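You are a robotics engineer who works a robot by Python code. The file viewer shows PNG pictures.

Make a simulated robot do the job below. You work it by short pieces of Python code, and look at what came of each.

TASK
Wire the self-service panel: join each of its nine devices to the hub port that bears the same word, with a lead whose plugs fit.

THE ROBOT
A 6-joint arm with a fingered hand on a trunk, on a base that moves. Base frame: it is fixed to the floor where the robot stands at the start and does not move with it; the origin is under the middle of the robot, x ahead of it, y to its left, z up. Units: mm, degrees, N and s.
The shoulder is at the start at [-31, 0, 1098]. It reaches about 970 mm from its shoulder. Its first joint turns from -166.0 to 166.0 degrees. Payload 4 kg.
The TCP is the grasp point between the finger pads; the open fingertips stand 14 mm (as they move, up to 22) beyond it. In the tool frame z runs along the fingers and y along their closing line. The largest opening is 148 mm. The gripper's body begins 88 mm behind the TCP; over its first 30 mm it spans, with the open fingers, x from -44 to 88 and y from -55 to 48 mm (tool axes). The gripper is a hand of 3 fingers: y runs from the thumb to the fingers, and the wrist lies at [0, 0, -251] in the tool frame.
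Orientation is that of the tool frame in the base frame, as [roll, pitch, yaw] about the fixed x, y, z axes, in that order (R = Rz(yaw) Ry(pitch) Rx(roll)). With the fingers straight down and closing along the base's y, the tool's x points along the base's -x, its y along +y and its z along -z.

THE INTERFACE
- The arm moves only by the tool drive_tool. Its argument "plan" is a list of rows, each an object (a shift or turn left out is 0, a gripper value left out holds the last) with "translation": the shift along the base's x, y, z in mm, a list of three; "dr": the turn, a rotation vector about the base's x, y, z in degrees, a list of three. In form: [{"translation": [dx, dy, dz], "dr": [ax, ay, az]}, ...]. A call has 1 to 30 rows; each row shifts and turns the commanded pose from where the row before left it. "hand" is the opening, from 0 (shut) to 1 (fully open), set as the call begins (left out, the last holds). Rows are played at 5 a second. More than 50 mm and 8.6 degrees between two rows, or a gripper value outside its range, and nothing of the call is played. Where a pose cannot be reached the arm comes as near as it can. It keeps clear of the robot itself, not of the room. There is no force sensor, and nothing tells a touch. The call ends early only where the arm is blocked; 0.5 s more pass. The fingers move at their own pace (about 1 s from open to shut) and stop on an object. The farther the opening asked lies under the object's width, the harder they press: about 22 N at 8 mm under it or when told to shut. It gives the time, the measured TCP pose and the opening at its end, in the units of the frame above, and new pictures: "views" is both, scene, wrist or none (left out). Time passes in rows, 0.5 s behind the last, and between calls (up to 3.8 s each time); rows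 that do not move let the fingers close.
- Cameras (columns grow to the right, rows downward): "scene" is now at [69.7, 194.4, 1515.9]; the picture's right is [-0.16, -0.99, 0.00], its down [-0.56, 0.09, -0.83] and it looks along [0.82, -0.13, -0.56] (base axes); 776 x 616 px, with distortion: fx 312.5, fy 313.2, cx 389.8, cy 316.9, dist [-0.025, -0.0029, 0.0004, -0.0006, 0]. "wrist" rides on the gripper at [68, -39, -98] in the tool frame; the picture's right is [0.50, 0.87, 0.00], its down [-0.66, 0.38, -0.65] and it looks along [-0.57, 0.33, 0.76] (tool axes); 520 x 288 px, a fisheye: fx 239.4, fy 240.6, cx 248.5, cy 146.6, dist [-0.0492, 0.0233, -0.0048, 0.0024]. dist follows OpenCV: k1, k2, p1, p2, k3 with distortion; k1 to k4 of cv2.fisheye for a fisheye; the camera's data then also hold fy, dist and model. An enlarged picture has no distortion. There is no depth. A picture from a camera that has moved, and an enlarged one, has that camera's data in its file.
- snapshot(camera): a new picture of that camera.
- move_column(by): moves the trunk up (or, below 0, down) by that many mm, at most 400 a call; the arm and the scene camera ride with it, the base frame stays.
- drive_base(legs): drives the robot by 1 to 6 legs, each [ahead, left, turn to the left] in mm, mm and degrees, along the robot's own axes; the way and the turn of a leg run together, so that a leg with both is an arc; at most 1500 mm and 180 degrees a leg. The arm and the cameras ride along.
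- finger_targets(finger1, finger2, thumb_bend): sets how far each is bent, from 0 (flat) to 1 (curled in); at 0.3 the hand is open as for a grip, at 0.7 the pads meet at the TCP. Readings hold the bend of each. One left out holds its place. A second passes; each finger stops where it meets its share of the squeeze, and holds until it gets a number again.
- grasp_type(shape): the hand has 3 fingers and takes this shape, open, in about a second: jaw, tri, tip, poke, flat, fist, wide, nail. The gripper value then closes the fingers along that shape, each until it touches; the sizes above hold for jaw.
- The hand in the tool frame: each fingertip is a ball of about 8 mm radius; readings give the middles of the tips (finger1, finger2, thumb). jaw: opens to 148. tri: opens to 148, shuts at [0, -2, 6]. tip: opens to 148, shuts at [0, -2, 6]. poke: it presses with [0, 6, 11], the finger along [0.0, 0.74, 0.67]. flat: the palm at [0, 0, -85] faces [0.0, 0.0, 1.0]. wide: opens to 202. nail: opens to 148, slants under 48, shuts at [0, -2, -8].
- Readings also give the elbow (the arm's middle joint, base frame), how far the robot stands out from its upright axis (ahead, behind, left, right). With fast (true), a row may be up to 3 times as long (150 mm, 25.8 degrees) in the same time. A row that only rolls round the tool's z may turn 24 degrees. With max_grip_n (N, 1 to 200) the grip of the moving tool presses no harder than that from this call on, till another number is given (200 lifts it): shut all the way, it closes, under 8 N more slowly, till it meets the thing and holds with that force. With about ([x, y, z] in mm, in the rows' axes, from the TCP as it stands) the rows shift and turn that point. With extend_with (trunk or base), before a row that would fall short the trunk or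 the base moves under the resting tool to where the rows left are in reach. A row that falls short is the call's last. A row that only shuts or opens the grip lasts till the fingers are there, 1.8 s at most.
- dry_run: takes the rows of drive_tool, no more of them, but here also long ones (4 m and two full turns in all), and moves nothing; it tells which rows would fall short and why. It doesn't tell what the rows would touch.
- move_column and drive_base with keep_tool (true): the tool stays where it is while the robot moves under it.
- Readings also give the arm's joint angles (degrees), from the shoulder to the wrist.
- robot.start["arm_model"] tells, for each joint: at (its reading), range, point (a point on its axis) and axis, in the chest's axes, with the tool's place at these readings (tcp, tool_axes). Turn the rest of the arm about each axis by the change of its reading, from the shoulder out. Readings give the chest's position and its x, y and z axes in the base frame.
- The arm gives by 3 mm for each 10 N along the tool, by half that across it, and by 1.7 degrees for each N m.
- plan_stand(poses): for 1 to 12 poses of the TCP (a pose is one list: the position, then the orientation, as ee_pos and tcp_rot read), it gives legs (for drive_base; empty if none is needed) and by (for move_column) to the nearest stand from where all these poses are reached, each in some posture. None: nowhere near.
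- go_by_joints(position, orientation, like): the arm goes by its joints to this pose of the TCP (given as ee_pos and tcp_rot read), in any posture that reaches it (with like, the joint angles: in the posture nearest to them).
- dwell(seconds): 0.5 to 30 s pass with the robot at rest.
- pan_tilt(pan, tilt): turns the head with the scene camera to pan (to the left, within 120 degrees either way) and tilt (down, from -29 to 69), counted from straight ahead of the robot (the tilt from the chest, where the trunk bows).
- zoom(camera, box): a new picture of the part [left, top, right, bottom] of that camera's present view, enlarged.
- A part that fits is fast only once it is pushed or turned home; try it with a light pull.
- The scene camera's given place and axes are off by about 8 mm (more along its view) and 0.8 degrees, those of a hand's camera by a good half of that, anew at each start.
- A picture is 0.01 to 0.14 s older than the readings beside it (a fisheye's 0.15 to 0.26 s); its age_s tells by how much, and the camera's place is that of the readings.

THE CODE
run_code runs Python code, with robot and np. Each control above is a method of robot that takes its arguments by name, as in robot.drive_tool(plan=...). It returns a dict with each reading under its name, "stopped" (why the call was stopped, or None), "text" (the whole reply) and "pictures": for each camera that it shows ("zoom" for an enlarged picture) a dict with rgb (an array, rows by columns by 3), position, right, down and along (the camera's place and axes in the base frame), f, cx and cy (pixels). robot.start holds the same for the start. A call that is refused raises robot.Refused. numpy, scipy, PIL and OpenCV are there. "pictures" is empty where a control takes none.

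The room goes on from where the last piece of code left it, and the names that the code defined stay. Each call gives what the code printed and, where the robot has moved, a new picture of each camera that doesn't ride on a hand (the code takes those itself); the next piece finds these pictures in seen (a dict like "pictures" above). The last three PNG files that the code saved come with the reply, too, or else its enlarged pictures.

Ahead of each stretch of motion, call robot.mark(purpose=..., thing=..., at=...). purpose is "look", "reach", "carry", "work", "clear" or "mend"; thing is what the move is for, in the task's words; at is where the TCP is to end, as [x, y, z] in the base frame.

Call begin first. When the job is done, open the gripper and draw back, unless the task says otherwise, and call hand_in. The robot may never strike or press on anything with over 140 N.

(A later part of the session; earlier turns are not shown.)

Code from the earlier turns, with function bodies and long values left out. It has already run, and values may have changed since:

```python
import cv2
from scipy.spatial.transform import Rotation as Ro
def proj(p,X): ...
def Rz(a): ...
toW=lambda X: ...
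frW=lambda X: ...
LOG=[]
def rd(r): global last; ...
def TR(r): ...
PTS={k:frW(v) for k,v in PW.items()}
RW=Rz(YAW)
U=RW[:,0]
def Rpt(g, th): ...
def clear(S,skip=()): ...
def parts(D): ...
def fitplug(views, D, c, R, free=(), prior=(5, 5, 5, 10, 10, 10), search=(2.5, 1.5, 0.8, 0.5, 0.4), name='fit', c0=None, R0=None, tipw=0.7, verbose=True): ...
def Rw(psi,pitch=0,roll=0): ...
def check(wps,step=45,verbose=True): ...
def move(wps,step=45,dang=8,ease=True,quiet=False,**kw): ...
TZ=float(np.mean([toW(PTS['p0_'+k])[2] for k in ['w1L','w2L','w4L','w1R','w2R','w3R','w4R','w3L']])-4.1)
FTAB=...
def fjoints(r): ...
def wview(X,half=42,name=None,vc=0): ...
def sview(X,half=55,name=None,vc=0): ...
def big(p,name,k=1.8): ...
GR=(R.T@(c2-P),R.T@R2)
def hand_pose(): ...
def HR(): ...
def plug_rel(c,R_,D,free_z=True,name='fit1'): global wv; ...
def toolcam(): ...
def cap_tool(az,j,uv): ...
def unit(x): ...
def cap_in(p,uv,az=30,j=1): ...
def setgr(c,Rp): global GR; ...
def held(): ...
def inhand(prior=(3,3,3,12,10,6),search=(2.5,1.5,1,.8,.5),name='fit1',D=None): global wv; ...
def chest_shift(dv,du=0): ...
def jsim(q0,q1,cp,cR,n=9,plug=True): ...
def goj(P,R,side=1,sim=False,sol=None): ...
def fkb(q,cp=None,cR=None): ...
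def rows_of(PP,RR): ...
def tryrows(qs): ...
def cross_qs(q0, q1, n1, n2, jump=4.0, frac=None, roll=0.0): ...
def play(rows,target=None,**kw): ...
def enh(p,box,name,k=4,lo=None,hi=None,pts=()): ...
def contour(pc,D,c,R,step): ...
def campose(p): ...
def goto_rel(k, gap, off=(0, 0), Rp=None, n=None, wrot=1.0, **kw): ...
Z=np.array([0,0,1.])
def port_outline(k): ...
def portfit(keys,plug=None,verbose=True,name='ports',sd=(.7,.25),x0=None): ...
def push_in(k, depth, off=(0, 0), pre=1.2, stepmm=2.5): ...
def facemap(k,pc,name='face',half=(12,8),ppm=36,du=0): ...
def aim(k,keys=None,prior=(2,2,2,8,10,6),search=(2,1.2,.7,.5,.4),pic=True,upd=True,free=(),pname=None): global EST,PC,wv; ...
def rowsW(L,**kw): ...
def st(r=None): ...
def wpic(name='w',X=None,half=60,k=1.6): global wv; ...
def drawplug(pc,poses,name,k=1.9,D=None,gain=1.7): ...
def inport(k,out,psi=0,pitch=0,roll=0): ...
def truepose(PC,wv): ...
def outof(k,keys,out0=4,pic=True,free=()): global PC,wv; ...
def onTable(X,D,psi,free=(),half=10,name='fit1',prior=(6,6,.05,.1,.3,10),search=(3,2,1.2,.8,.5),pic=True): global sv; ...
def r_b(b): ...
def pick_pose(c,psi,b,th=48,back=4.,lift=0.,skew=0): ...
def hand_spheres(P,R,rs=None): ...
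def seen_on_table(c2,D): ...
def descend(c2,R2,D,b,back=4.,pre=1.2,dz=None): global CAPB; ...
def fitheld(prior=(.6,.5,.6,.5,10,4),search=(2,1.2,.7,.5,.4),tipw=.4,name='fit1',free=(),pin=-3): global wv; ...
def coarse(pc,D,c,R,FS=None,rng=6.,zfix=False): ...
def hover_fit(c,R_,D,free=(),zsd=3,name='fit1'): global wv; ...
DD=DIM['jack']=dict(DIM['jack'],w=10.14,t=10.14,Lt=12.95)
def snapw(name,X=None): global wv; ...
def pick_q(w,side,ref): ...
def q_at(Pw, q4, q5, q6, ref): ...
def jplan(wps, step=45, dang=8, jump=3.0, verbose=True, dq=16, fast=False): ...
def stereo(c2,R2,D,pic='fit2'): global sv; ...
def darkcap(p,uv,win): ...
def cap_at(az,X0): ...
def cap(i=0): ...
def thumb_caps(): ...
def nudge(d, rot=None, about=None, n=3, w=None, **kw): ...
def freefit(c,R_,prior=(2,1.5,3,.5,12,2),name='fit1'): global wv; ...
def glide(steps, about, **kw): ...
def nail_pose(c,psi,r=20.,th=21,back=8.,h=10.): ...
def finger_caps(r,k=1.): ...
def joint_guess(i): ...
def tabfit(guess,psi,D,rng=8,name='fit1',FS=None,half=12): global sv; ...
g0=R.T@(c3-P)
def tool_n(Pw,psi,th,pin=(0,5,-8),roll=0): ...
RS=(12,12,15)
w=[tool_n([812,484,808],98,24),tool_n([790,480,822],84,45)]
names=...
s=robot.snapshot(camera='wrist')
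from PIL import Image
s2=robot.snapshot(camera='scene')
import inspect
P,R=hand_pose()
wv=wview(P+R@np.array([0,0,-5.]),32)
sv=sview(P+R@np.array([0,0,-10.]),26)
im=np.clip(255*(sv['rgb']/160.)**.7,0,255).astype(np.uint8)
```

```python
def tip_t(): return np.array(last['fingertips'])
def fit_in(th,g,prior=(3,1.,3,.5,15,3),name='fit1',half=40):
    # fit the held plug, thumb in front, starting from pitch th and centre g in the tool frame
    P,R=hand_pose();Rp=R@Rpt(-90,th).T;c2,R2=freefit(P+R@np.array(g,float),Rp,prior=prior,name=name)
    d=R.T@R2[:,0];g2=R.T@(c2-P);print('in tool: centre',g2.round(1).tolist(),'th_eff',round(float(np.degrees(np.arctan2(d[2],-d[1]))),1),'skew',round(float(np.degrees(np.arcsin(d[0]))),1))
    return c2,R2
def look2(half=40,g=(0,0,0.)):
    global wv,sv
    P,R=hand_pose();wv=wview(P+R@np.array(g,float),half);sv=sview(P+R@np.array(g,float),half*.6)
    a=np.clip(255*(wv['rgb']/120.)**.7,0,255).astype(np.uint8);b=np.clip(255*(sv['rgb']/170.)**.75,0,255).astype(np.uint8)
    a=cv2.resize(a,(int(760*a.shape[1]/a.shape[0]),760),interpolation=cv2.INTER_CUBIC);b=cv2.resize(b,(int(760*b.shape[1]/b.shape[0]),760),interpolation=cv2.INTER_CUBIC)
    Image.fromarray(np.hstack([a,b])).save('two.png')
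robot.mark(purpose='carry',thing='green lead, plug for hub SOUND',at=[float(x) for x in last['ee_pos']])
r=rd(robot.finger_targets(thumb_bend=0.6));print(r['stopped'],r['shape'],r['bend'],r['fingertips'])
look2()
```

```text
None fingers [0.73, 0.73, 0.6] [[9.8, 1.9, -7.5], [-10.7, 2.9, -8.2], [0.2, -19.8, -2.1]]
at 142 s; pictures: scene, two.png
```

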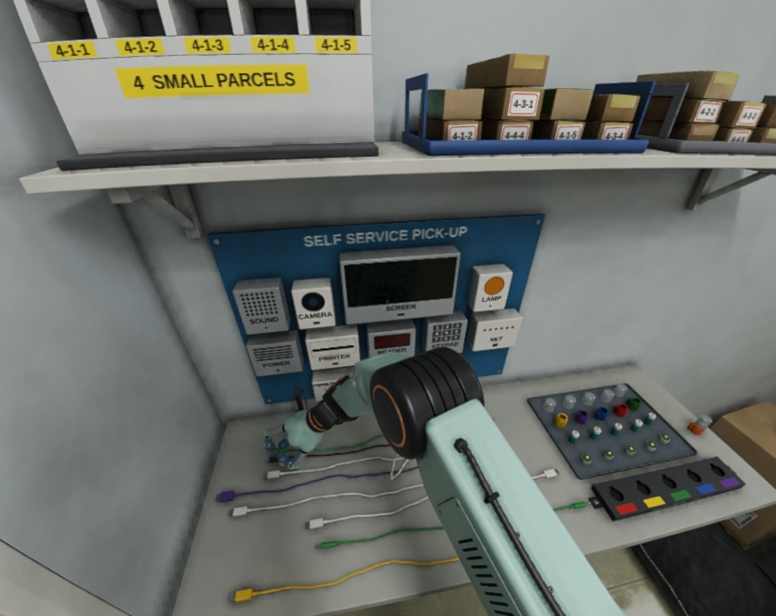

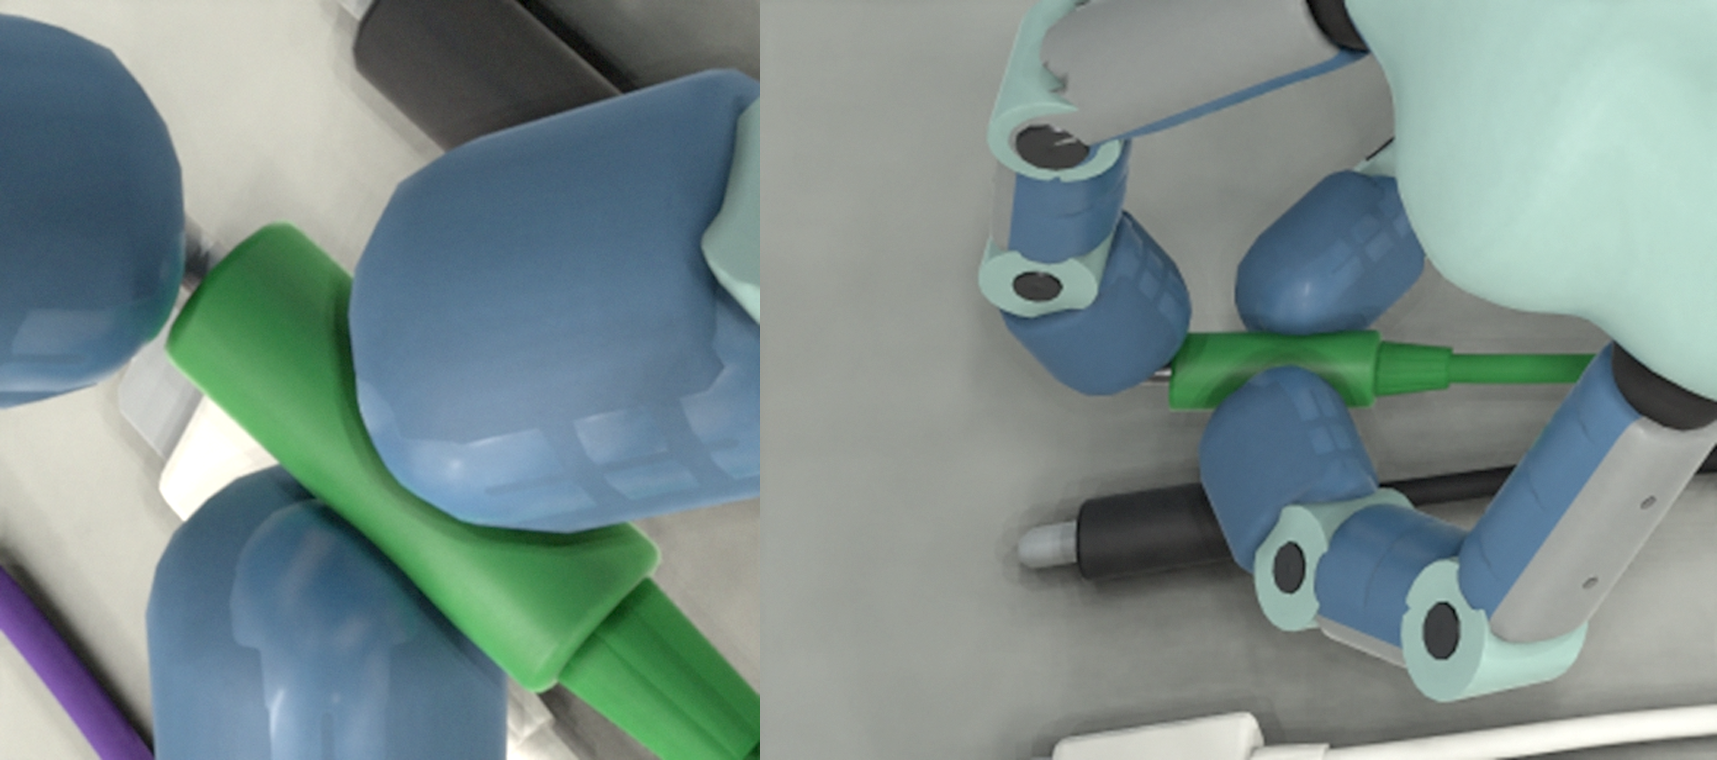

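```python
def fingerJ(az,tp):
    e=np.array([np.cos(np.radians(az)),np.sin(np.radians(az)),0]);tp=np.array(tp,float);rr=tp@e
    if tp[2]<-22: J=[tp,e*-7.5+[0,0,-15],e*26+[0,0,-33],e*36+[0,0,-88]];return J
    Jb=[e*a+[0,0,b] for a,b in fjoints(rr)];Jb[0]=tp+e*1.0+[0,0,.7]
    Jn=[tp+e*1.0,e*(rr+20.5)+Z*-15.3,e*(61.5+(rr-25.5)*.6)+Z*-43,e*36+Z*-88]
    w=0. if rr<5 else float(np.clip((6-tp[2])/14,0,1))
    return [a*(1-w)+b*w for a,b in zip(Jb,Jn)]
def finger_caps(r,k=1.):
    P,R=TR(r);S=[]
    for az,tp in zip((30,150,-90),r['fingertips']):
        J=fingerJ(az,tp)
        for a,b,ra,rb in [(J[0],J[1],10.3,11.5),(J[1],J[2],11.5,12),(J[2],J[3],12,12)]:
            for s in np.linspace(0,1,7): S.append([*(R@(a+(b-a)*s)+P),(ra+(rb-ra)*s)*k])
    return np.array(S)
c2,R2=fit_in(33,[-.5,2,-2.])
```

```text
fit c [789.23, 485.74, 820.98] rpy [-0.2, -10.6, 86.1] {} n [52] sd [0.41, 0.41, 0.58, 2.76, 0.54, 2.09]
tips in plug [[-2.2, -11.1, 3.7], [-2.7, 9.4, 3.8], [19.0, -2.3, 11.6]]
in tool: centre [-1.4, 2.5, -3.4] th_eff 34.5 skew -2.0
at 142 s; pictures: fit1.png
```

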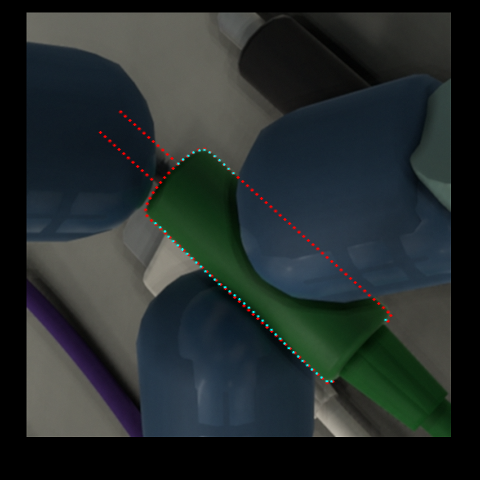

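```python
r=rd(robot.finger_targets(thumb_bend=0.63));print(r['stopped'],r['shape'],r['bend'],r['fingertips'])
c2,R2=fit_in(42,[-1,2,-3.],name=None)
look2()
```

```text
None fingers [0.73, 0.72, 0.65] [[10.0, 4.7, -8.1], [-10.2, 5.7, -7.3], [0.1, -9.0, -4.7]]
fit c [788.77, 482.24, 818.15] rpy [0.2, 4.4, 88.1] {} n [34] sd [0.41, 0.3, 0.58, 2.2, 0.71, 1.51]
tips in plug [[-2.5, -11.3, 4.4], [-1.1, 8.8, 3.2], [9.6, -2.3, 12.7]]
in tool: centre [-1.5, 7.0, -3.9] th_eff 49.6 skew -4.0
at 143 s; pictures: scene, two.png
```

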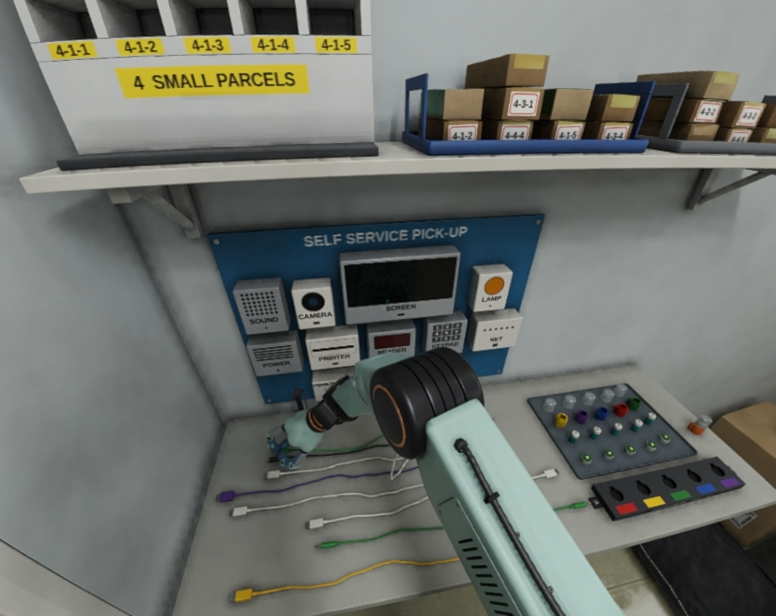

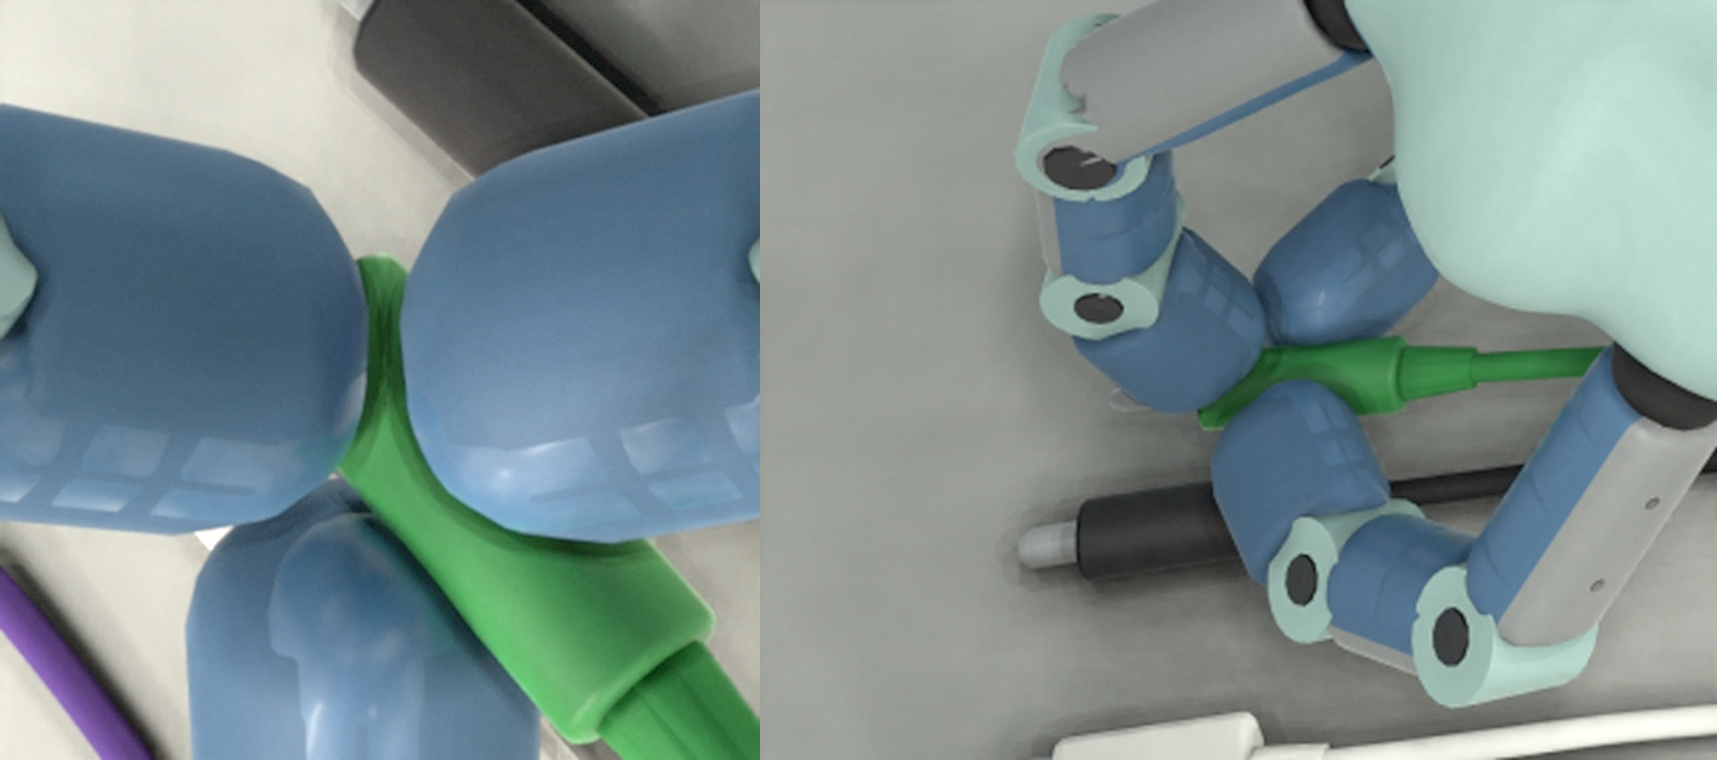

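```python
seenset=None
for L in LOG:
    if 'fingertips' not in L: continue
    t=np.array(L['fingertips']);key=(L['shape'],tuple(L['bend']))
    if key==seenset: continue
    seenset=key
    print(L['time_s'],L['shape'],L['bend'],L.get('opening'),'r,z:',[(round(float(np.hypot(a[0],a[1])*np.sign(a[:2]@np.array([np.cos(np.radians(az)),np.sin(np.radians(az))]))),1),float(a[2])) for a,az in zip(t,(30,150,-90))])
```

```text
1.3 fingers [0.51, 0.59, 0.68] 35.3 r,z: [(41.6, 10.1), (26.7, 9.4), (13.8, 7.1)]
3.7 fingers [0.56, 0.68, 0.68] 26.5 r,z: [(33.6, 5.3), (11.6, 6.0), (12.0, 5.9)]
8.8 fingers [0.79, 0.62, 0.62] 10.4 r,z: [(-5.4, -8.8), (22.6, 6.3), (22.9, 6.0)]
10.9 fingers [0.82, 0.62, 0.62] 11.4 r,z: [(-10.7, -12.1), (22.6, 6.3), (22.9, 6.0)]
12.7 fingers [0.82, 0.63, 0.61] 9.8 r,z: [(-10.7, -12.1), (22.9, 5.0), (21.8, 5.2)]
14.0 fingers [0.82, 0.64, 0.67] 9.5 r,z: [(-10.7, -12.1), (18.2, 7.5), (16.9, 8.0)]
15.5 fingers [0.82, 0.62, 0.69] 13.2 r,z: [(-10.7, -12.1), (19.4, 9.4), (18.8, 11.1)]
16.9 fingers [0.82, 0.63, 0.63] 10.4 r,z: [(-10.7, -12.1), (20.3, 5.9), (21.5, 5.5)]
20.0 fingers [0.82, 0.66, 0.65] 7.2 r,z: [(-10.7, -12.1), (14.4, 6.3), (15.9, 5.6)]
20.7 fingers [0.82, 0.67, 0.65] 6.0 r,z: [(-10.7, -12.1), (14.2, 6.9), (15.2, 5.9)]
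23.9 fingers [0.82, 0.64, 0.64] 6.3 r,z: [(-10.7, -12.1), (18.2, 6.9), (16.3, 3.8)]
26.3 fingers [0.82, 0.62, 0.63] 9.1 r,z: [(-10.7, -12.1), (21.7, 6.2), (21.1, 5.0)]
27.1 fingers [0.82, 0.64, 0.64] 9.3 r,z: [(-10.7, -12.1), (18.0, 6.4), (19.6, 6.5)]
28.9 fingers [0.82, 0.69, 0.62] 8.8 r,z: [(-10.7, -12.1), (9.5, 5.0), (20.0, 5.3)]
29.9 fingers [0.82, 0.71, 0.66] 8.2 r,z: [(-10.7, -12.1), (7.9, 3.9), (17.0, 6.5)]
34.3 fingers [0.82, 0.71, 0.67] 7.8 r,z: [(-10.7, -12.1), (7.6, 4.4), (16.4, 6.6)]
38.8 fingers [0.82, 0.7, 0.67] 7.8 r,z: [(-10.7, -12.1), (7.6, 4.4), (16.4, 6.6)]
44.2 fingers [0.82, 0.71, 0.7] 6.5 r,z: [(-10.7, -12.1), (8.1, 3.5), (10.4, 7.0)]
46.2 nail [0.31, 0.32, 0.32] 138.6 r,z: [(78.6, 7.1), (79.0, 7.2), (82.6, 5.9)]
47.7 nail [0.6, 0.6, 0.49] 64.7 r,z: [(32.8, -5.6), (32.3, -6.4), (46.6, 5.8)]
49.3 nail [0.67, 0.67, 0.56] 28.7 r,z: [(21.9, -7.7), (21.8, -8.1), (22.0, -7.5)]
53.6 fingers [0.67, 0.67, 0.83] 7.7 r,z: [(16.0, 1.8), (17.2, 1.9), (-13.9, -14.9)]
54.9 fingers [0.63, 0.63, 0.83] 14.8 r,z: [(20.5, 6.6), (20.5, 4.7), (-14.0, -18.3)]
56.0 fingers [0.63, 0.63, 0.85] 14.5 r,z: [(20.5, 6.6), (20.5, 4.7), (-13.9, -16.4)]
56.7 fingers [0.63, 0.63, 0.83] 14.5 r,z: [(20.5, 6.6), (20.5, 4.7), (-13.9, -16.4)]
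57.4 fingers [0.63, 0.63, 0.86] 14.0 r,z: [(19.9, 5.1), (20.5, 4.7), (-13.9, -16.4)]
58.3 fingers [0.65, 0.65, 0.84] 14.1 r,z: [(14.4, 7.9), (14.8, 7.6), (-14.1, -15.6)]
59.8 fingers [0.65, 0.65, 0.85] 13.5 r,z: [(14.3, 9.1), (14.6, 8.0), (-15.4, -15.5)]
63.0 fingers [0.65, 0.65, 0.86] 13.4 r,z: [(14.3, 9.1), (14.5, 7.9), (-13.5, -15.7)]
66.9 fingers [0.65, 0.65, 0.87] 13.5 r,z: [(14.3, 9.1), (14.5, 7.9), (-14.0, -15.8)]
67.9 fingers [0.65, 0.65, 0.88] 13.2 r,z: [(14.3, 9.1), (14.5, 7.9), (-14.2, -15.1)]
68.8 fingers [0.65, 0.65, 0.85] 13.2 r,z: [(14.3, 9.1), (15.6, 7.8), (-15.1, -15.3)]
70.0 fingers [0.65, 0.65, 0.87] 13.1 r,z: [(16.0, 9.8), (15.6, 7.8), (-15.1, -15.3)]
71.4 fingers [0.66, 0.66, 0.87] 11.7 r,z: [(14.2, 8.7), (15.1, 7.8), (-15.1, -15.3)]
72.3 fingers [0.68, 0.68, 0.87] 13.4 r,z: [(12.7, 6.8), (10.5, 7.1), (-13.7, -16.3)]
73.7 fingers [0.63, 0.63, 0.84] 13.7 r,z: [(20.5, 5.6), (20.7, 6.1), (-13.7, -16.3)]
75.5 fingers [0.63, 0.65, 0.86] 15.9 r,z: [(15.6, 10.1), (14.0, 9.8), (-13.8, -15.8)]
76.6 fingers [0.64, 0.66, 0.83] 17.1 r,z: [(15.6, 10.1), (14.0, 8.6), (-14.8, -16.9)]
77.4 fingers [0.64, 0.66, 0.84] 17.1 r,z: [(16.3, 10.1), (13.2, 9.5), (-14.2, -16.9)]
78.8 fingers [0.63, 0.63, 0.86] 15.2 r,z: [(20.3, 7.4), (20.6, 6.4), (-15.0, -18.1)]
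79.7 fingers [0.63, 0.63, 0.84] 14.2 r,z: [(20.3, 7.4), (20.6, 6.4), (-15.0, -15.2)]
81.0 fingers [0.69, 0.69, 0.84] 12.7 r,z: [(9.9, 6.5), (9.1, 7.2), (-14.2, -17.7)]
82.1 fingers [0.68, 0.67, 0.85] 13.3 r,z: [(10.6, 8.7), (11.5, 7.9), (-14.2, -17.7)]
83.1 fingers [0.68, 0.68, 0.88] 9.5 r,z: [(11.5, 5.3), (11.3, 6.2), (-14.4, -14.6)]
84.1 fingers [0.68, 0.68, 0.85] 12.8 r,z: [(11.2, 7.8), (10.6, 7.9), (-14.8, -17.2)]
85.4 fingers [0.64, 0.65, 0.84] 14.8 r,z: [(19.4, 6.3), (16.7, 7.0), (-13.9, -17.6)]
89.1 fingers [0.65, 0.65, 0.86] 11.3 r,z: [(18.2, 5.8), (16.5, 5.8), (-14.3, -15.6)]
90.2 fingers [0.66, 0.66, 0.84] 12.5 r,z: [(15.9, 4.8), (16.6, 5.1), (-14.0, -16.4)]
91.1 fingers [0.68, 0.67, 0.85] 12.9 r,z: [(11.2, 7.4), (12.9, 5.9), (-14.9, -18.5)]
92.4 fingers [0.69, 0.68, 0.87] 10.0 r,z: [(10.5, 6.8), (11.9, 5.9), (-13.9, -15.9)]
93.3 fingers [0.69, 0.68, 0.97] 29.4 r,z: [(10.5, 6.8), (11.9, 5.9), (-25.8, -32.7)]
94.2 fingers [0.66, 0.66, 0.98] 29.7 r,z: [(15.3, 6.5), (15.7, 5.9), (-25.8, -32.7)]
95.4 fingers [0.66, 0.66, 0.96] 26.7 r,z: [(15.3, 6.5), (15.7, 5.9), (-25.0, -29.5)]
96.5 fingers [0.67, 0.66, 0.96] 26.8 r,z: [(14.5, 5.9), (14.9, 4.6), (-25.0, -29.5)]
97.6 fingers [0.67, 0.68, 0.98] 28.1 r,z: [(12.1, 5.5), (11.0, 6.2), (-24.6, -30.8)]
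98.7 fingers [0.69, 0.69, 0.96] 31.2 r,z: [(10.0, 6.0), (10.0, 5.9), (-25.6, -31.8)]
100.2 fingers [0.67, 0.66, 0.96] 28.9 r,z: [(12.0, 6.7), (14.2, 6.5), (-25.5, -30.3)]
101.2 fingers [0.69, 0.69, 0.99] 29.9 r,z: [(9.1, 5.8), (9.7, 6.3), (-25.3, -33.8)]
102.2 fingers [0.7, 0.7, 0.99] 28.5 r,z: [(9.6, 4.9), (8.7, 5.5), (-26.0, -31.8)]
103.2 fingers [0.66, 0.66, 0.96] 27.7 r,z: [(16.1, 5.4), (16.1, 5.5), (-26.1, -30.2)]
103.9 fingers [0.66, 0.66, 0.97] 27.3 r,z: [(15.2, 6.1), (14.7, 5.7), (-25.7, -29.6)]
104.8 fingers [0.7, 0.67, 0.99] 27.8 r,z: [(6.4, 6.3), (13.1, 7.6), (-25.7, -29.6)]
106.1 fingers [0.65, 0.66, 0.96] 32.4 r,z: [(16.0, 6.6), (13.6, 8.3), (-25.1, -32.8)]
106.8 fingers [0.66, 0.66, 0.95] 27.0 r,z: [(15.7, 6.5), (13.8, 6.8), (-25.5, -30.4)]
108.1 fingers [0.67, 0.68, 0.98] 27.0 r,z: [(12.7, 5.8), (11.7, 6.5), (-25.4, -29.5)]
110.0 fingers [0.69, 0.68, 0.98] 26.1 r,z: [(10.7, 5.9), (11.0, 5.8), (-25.4, -29.5)]
111.2 nail [0.65, 0.65, 0.54] 35.9 r,z: [(25.1, -8.2), (25.5, -7.6), (25.8, -7.8)]
112.5 fingers [0.71, 0.71, 0.62] 7.5 r,z: [(9.7, -0.6), (9.3, -1.1), (15.5, -4.5)]
117.8 fingers [0.65, 0.65, 0.61] 21.6 r,z: [(17.6, 6.6), (17.6, 5.6), (25.1, 6.0)]
120.1 fingers [0.68, 0.68, 0.61] 16.3 r,z: [(10.7, 6.4), (12.2, 6.6), (24.0, 5.5)]
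121.8 fingers [0.66, 0.68, 0.61] 19.2 r,z: [(14.9, 7.3), (11.3, 7.0), (24.5, 5.6)]
122.9 fingers [0.65, 0.65, 0.61] 22.1 r,z: [(17.3, 6.1), (17.8, 5.8), (24.5, 5.6)]
127.4 fingers [0.66, 0.66, 0.55] 31.7 r,z: [(14.8, 5.5), (14.9, 5.7), (37.5, 5.6)]
128.7 fingers [0.66, 0.66, 0.54] 31.7 r,z: [(15.2, 5.9), (14.9, 5.7), (37.5, 6.1)]
130.8 fingers [0.67, 0.7, 0.54] 28.3 r,z: [(12.4, 8.3), (8.6, 6.4), (36.6, 6.5)]
132.6 nail [0.67, 0.67, 0.56] 27.5 r,z: [(23.0, -8.2), (22.6, -9.6), (20.3, -8.0)]
133.7 nail [0.69, 0.68, 0.57] 26.2 r,z: [(20.3, -7.7), (20.6, -7.7), (21.0, -8.4)]
135.5 nail [0.69, 0.69, 0.57] 26.2 r,z: [(20.3, -7.7), (20.6, -7.7), (21.0, -8.4)]
137.7 nail [0.73, 0.73, 0.59] 12.0 r,z: [(11.5, -7.7), (12.3, -7.3), (15.1, -8.9)]
140.9 nail [0.73, 0.73, 0.6] 10.6 r,z: [(10.1, -8.5), (11.9, -9.5), (13.8, -9.9)]
141.8 fingers [0.73, 0.73, 0.6] 10.0 r,z: [(10.0, -7.5), (11.1, -8.2), (19.8, -2.1)]
142.7 fingers [0.73, 0.72, 0.65] 3.1 r,z: [(11.0, -8.1), (11.7, -7.3), (9.0, -4.7)]
at 143 s; pictures: none, as the robot has not moved
```

```python
def two_fit(c,R_,prior=(2,1,2,.5,8,4),name='fit2',it=3,tipw=.8):
    # plug pose from wrist + scene; the scene picture may slide
    global wv,sv
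    wv=wview(c+R_[:,0]*4,42);sv=sview(c+R_[:,0]*4,20);FS=finger_caps(HR(),.88);c0,R0=c.copy(),R_.copy();svc=dict(sv)
    cs=coarse(svc,DD,c,R_,FS,rng=5);svc['position']=svc['position']-(cs-c)
    for i in range(it):
        cs,Rs,_=fitplug([(svc,FS)],DD,c,R_,prior=(3,3,3,.1,6,6),search=(1.2,.8,.5),name=None,verbose=False,tipw=tipw)
        d=cs-c;a=unit(c-svc['position']);svc['position']=svc['position']-(d-a*(d@a))
        c,R_,_=fitplug([(wv,FS),(svc,FS)],DD,c,R_,prior=prior,search=(1,.7,.5,.4),name=name if i==it-1 else None,verbose=i==it-1,tipw=tipw,c0=c0,R0=R0)
    P,R=hand_pose();d=R.T@R_[:,0];print('in tool: centre',(R.T@(c-P)).round(2).tolist(),'th_eff',round(float(np.degrees(np.arctan2(d[2],-d[1]))),1),'skew',round(float(np.degrees(np.arcsin(d[0]))),1),'scene slid',(svc['position']-sv['position']).round(1).tolist())
    print('tips in plug',np.round((np.array(last['fingertips'])@R.T+P-c)@R_,1).tolist())
    return c,R_,svc
c3,R3,svc=two_fit(c2,R2)
im=np.clip(255*(sv['rgb']/170.)**.75,0,255).astype(np.uint8);k=2.
im=np.ascontiguousarray(cv2.resize(im,None,fx=k,fy=k,interpolation=cv2.INTER_CUBIC))
P,R=hand_pose()
for J in fingerJ(-90,last['fingertips'][2])[:3]:
    X=P+R@J;uv=proj(svc,X)[0];s=svc['f']/np.dot(X-svc['position'],svc['along']);cv2.circle(im,(int(uv[0]*k),int(uv[1]*k)),int(10*s*k),(255,0,0),1)
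for q in parts(DD):
    h=cv2.convexHull(((proj(svc,q@R3.T+c3)+.5)*k-.5).astype(np.float32));cv2.polylines(im,[(h*16).astype(np.int32)],True,(255,255,0),1,cv2.LINE_AA,4)
Image.fromarray(im).save('b.png')
print(R.T@unit(P-svc['position']))
```

```text
fit c [788.77, 482.02, 818.19] rpy [0.1, 0.6, 85.3] {} n [40, 55] sd [0.05, 0.1, 0.07, 0.48, 0.5, 0.31]
in tool: centre [-1.43, 7.14, -4.07] th_eff 45.7 skew -1.2 scene slid [-1.1, 1.3, -0.6]
tips in plug [[-1.4, -11.4, 4.5], [-1.1, 8.8, 3.3], [10.8, -1.8, 12.0]]
[0.5 0.4 0.8]
at 143 s; pictures: fit2.png, b.png
```

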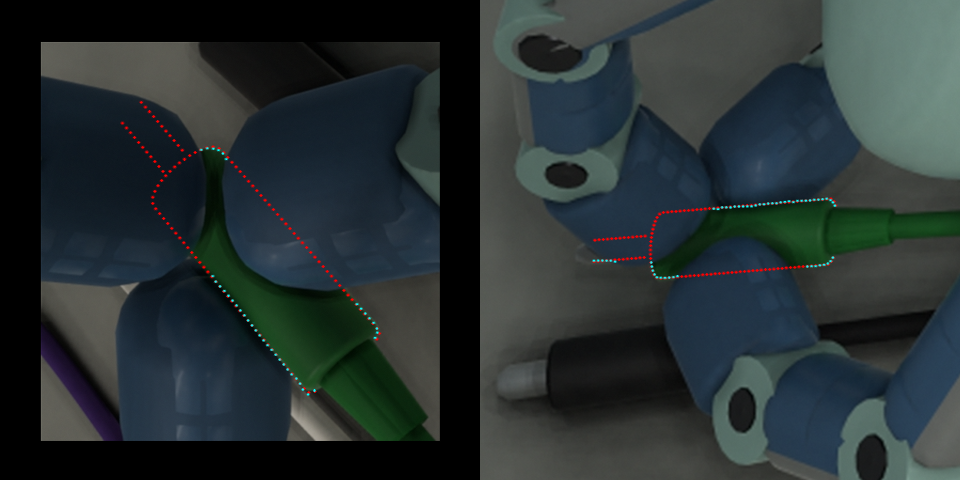

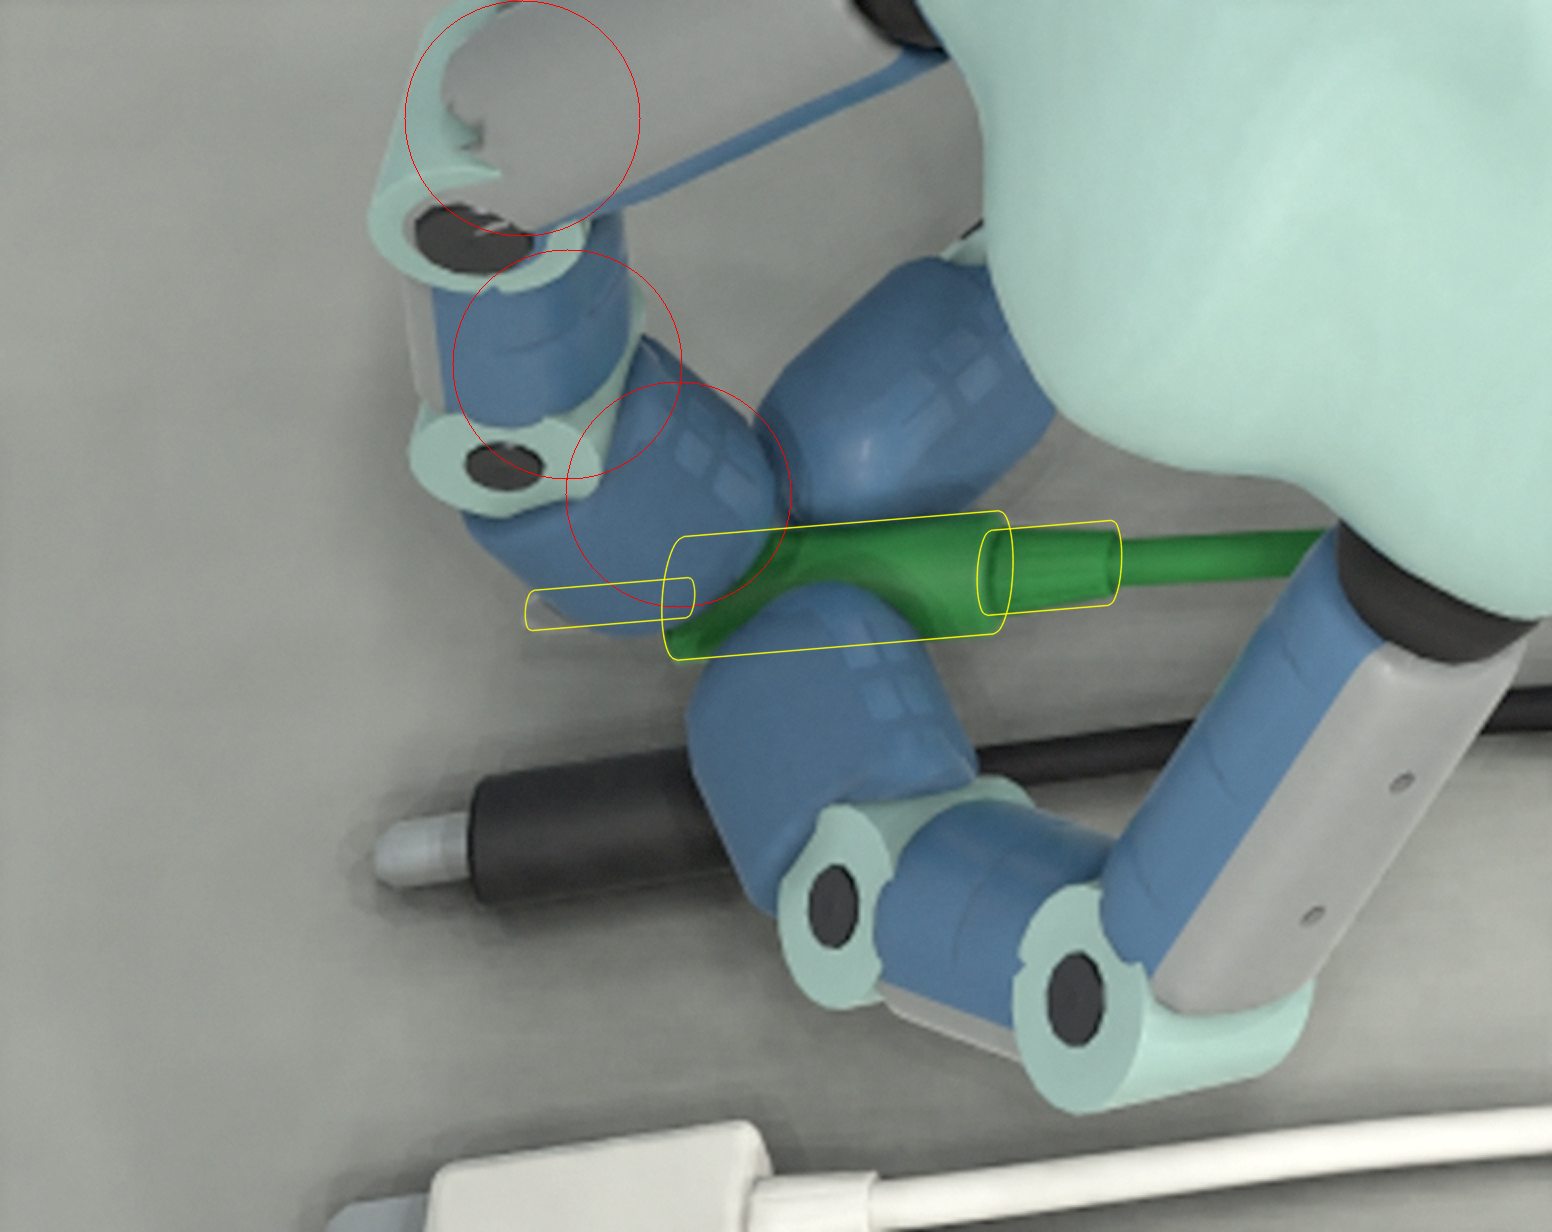

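```python
setgr(c3,R3)
Rn=RW@Rz(86)@Rpt(-90,22);cW=np.array([828,484,TZ+2.5+14]);Pn=frW(cW)-Rn@GR[0]
print('TCP',toW(Pn),'pin tip',toW(Pn+Rn@(GR[0]+GR[1][:,0]*27)))
def hand_spheres(P,R,rs=None,tips=None):
    S=[]
    if tips is None:
        rs=RS if rs is None else rs
        tips=[[r*np.cos(np.radians(az)),r*np.sin(np.radians(az)),(-8 if NAIL else fjoints(r)[0][1])] for az,r in zip((30,150,-90),rs)]
    for az,tp in zip((30,150,-90),tips):
        e=np.array([np.cos(np.radians(az)),np.sin(np.radians(az)),0]);J=fingerJ(az,tp)
        for a,b,ra,rb in [(J[0],J[1],9.5,11),(J[1],J[2],11,12),(J[2],J[3],12,12)]:
            for s in (0,.5): S.append([*(a+(b-a)*s),ra+(rb-ra)*s])
        S.append([*(e*32-np.array([0,0,103])),17])
    S+= [[0,0,-120,40],[0,0,-150,38],[0,0,-180,40],[0,0,-215,45],[0,0,-251,52],[75,-42,-104,16],[55,-32,-112,10],[65,-38,-128,6]]
    S=np.array(S);return np.c_[toW(S[:,:3]@R.T+P),S[:,3]]
NAIL=True
print(clear(hand_spheres(Pn,Rn,(24,24,24))))
P0,R0=TR(last);Pm=(P0+Pn)/2+Z*8;Rm=RW@Rz(85)@Rpt(-90,33)
check([(Pm,Rm),(Pn,Rn)],step=14)
print([ (L['time_s'],toW(L['ee_pos']).round(1).tolist(),L['tcp_rot']) for L in LOG if 132<L['time_s']<139])
```

```text
TCP [830.  492.  794.3] pin tip [829.2 508.7 784.6]
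{'hub': 31.5, 'low': 13.1, 'up': 42.8, 'wall': 16.2, 'shelf': 359.0, 'table': 9.4, 'lwall': 126.0, 'tray': 588.9}
rows 5 ikerr 0.0 clear {'hub': 31.5, 'low': 13.1, 'wall': 16.2, 'table': 9.9} qend [-25.  64.  51.  21.  48. 107.] max dq [ 2.  3.  7. 16.  4. 16.] min|q5| 39
[(132.6, [820.0, 468.0, 794.9], [-159.5, -0.1, -7.6]), (133.7, [816.9, 492.9, 795.6], [-160.9, -0.2, 0.9]), (134.8, [817.6, 491.7, 788.4], [-160.9, -0.2, 2.8]), (135.5, [814.6, 492.3, 785.4], [-161.0, 0.0, 2.8]), (135.9, [814.5, 492.0, 785.0], [-161.0, 0.0, 2.8]), (137.7, [815.3, 492.9, 784.1], [-161.0, 0.0, 2.9]), (138.6, [814.8, 491.6, 788.8], [-161.0, -0.1, 2.8])]
at 143 s; pictures: none, as the robot has not moved
```

```python
robot.mark(purpose='mend',thing='green lead, plug for hub SOUND',at=Pn.tolist())
r=move([(Pm,Rm),(Pn,Rn)],step=14)
r=rd(robot.drive_tool(plan=[{'translation':[0,0,0]}]*2,hand=0.2));print(r['shape'],r['fingertips'],r['opening'])
look2(50)
```

```text
t 144.2 at [832.1 491.9 794.4] err [ 2.1 -0.1  0.1] [0.4, -0.03, 0.27] q [-25.  64.  51.  21.  48. 106.] bend [0.73, 0.72, 0.65]
nail [[20.1, 12.1, -7.7], [-19.7, 10.5, -8.4], [0.2, -22.9, -7.4]] 28.7
at 146 s; pictures: scene, two.png
```

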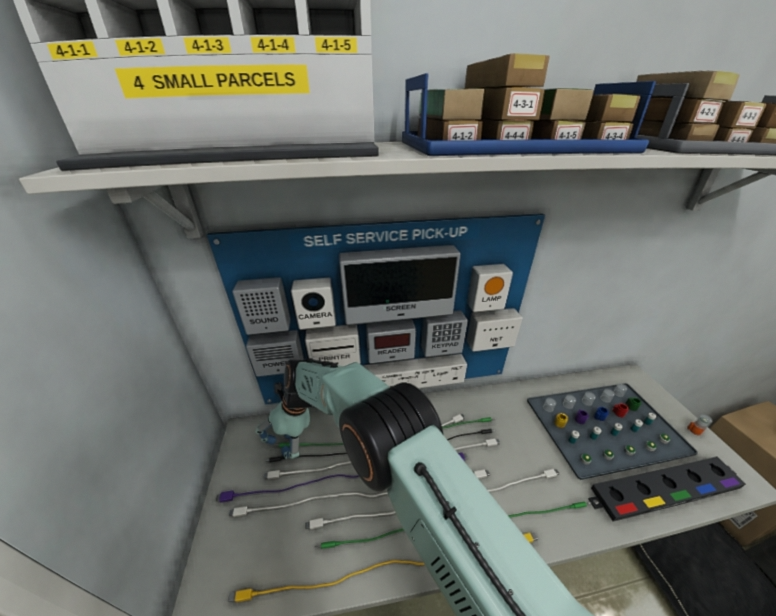

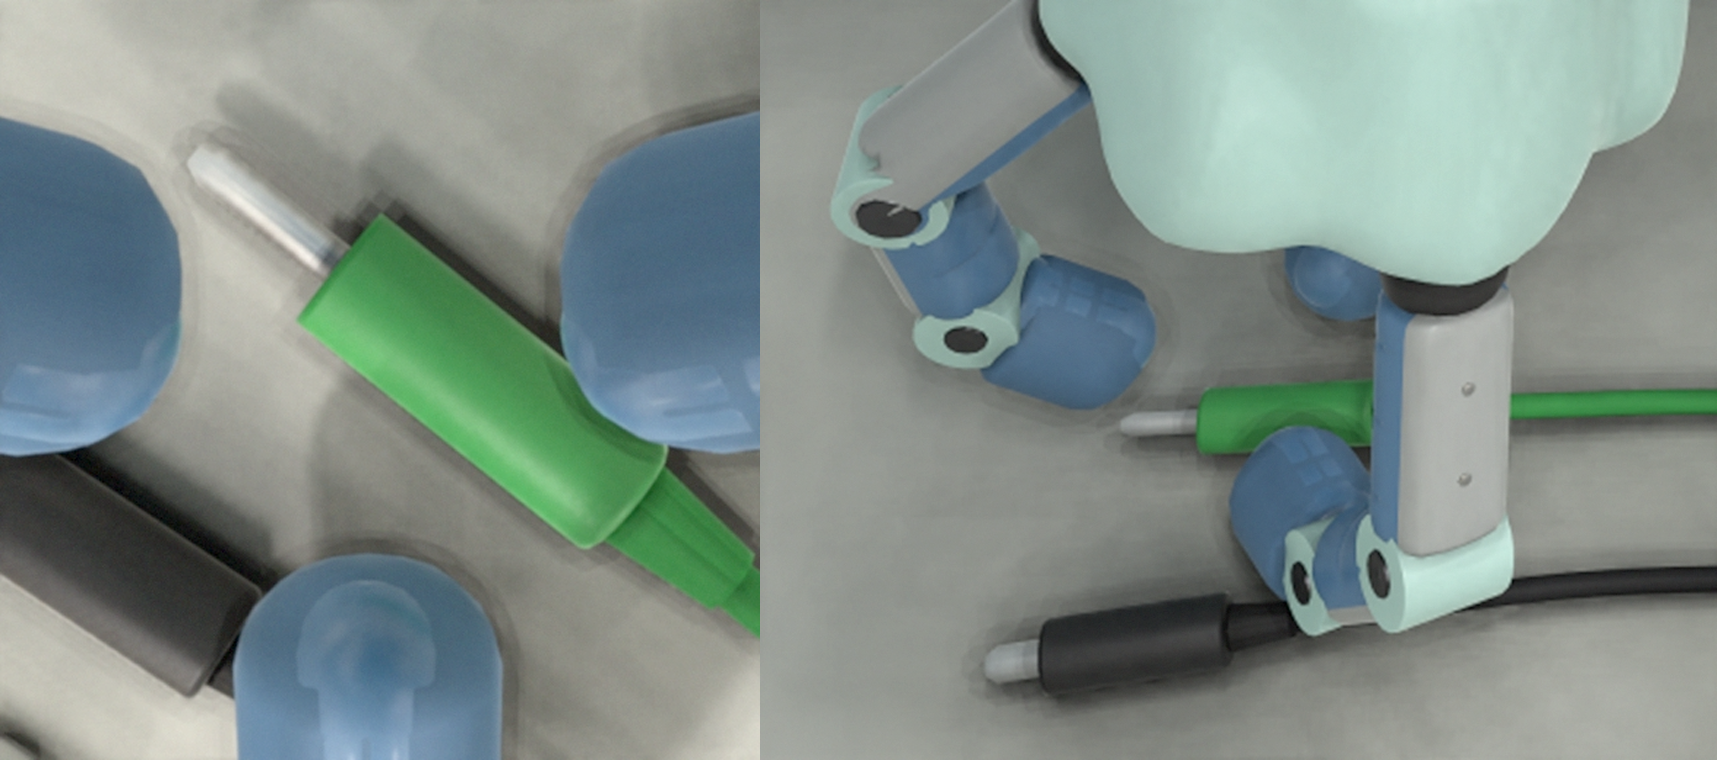

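```python
c,R_=frW([830,484,TZ+7]),Rw(88)
c2,R2=hover_fit(c,R_,DD,name=None)
c3,R3,svc=two_fit(c2,R2,prior=(3,3,3,.5,1,4))
print(toW(hand_pose()[0]),toW(TR(last)[0]))
```

```text
fit c [831.11, 485.7, 786.53] rpy [-0.0, 0.1, 84.2] {} n [111] sd [0.36, 0.14, 0.57, 0.49, 0.5, 0.41]
tips in plug [[-6.9, -20.5, 10.1], [-7.2, 19.3, 11.4]] seen - expected [1.1, 1.7, 0.6]
fit c [831.12, 485.71, 786.55] rpy [-0.0, -0.3, 83.8] {} n [108, 98] sd [0.04, 0.05, 0.05, 0.27, 0.49, 0.18]
in tool: centre [-0.12, 8.84, 4.58] th_eff 22.1 skew 2.5 scene slid [2.0, -0.1, 1.4]
tips in plug [[-6.7, -20.5, 10.1], [-7.3, 19.3, 11.4], [24.9, 0.8, 23.0]]
[831.7 492.1 794.2] [832.3 492.  794.5]
at 146 s; pictures: fit2.png
```

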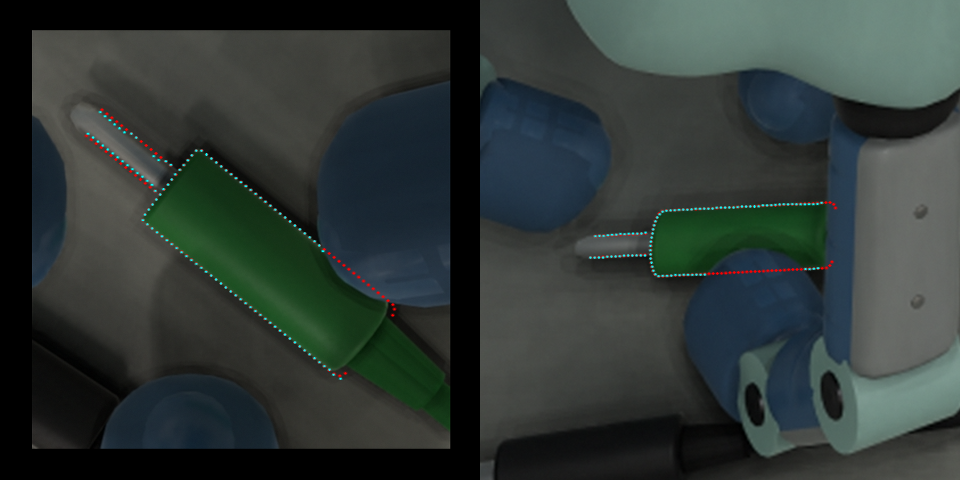

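```python
FS=finger_caps(HR(),.8)
for fr_ in [('L',),('L','Lt','wt')]:
    c4,R4,D4=fitplug([(wv,FS),(svc,FS)],dict(DD,L=27),c3+R3[:,0]*.5,R3,prior=(3,3,3,.5,.5,4),search=(1.5,1,.7,.5),free=fr_,name='fit2',tipw=.8)
im=np.clip(255*(wv['rgb']/130.)**.8,0,255).astype(np.uint8);k=2.5
im=np.ascontiguousarray(cv2.resize(im,None,fx=k,fy=k,interpolation=cv2.INTER_CUBIC))
for q in parts(D4):
    h=cv2.convexHull(((proj(wv,q@R4.T+c4)+.5)*k-.5).astype(np.float32));cv2.polylines(im,[(h*16).astype(np.int32)],True,(255,0,0),1,cv2.LINE_AA,4)
Image.fromarray(im).save('b.png')
```

```text
fit c [831.17, 486.16, 786.56] rpy [-0.0, -0.4, 83.8] {'L': 27.11} n [115, 106] sd [0.04, 0.06, 0.05, 0.25, 0.49, 0.17]
fit c [831.17, 486.15, 786.55] rpy [-0.0, -0.3, 83.9] {'L': 27.11, 'Lt': 12.95, 'wt': 2.56} n [115, 106] sd [0.04, 0.06, 0.05, 0.27, 0.49, 0.18]
at 146 s; pictures: fit2.png, b.png
```

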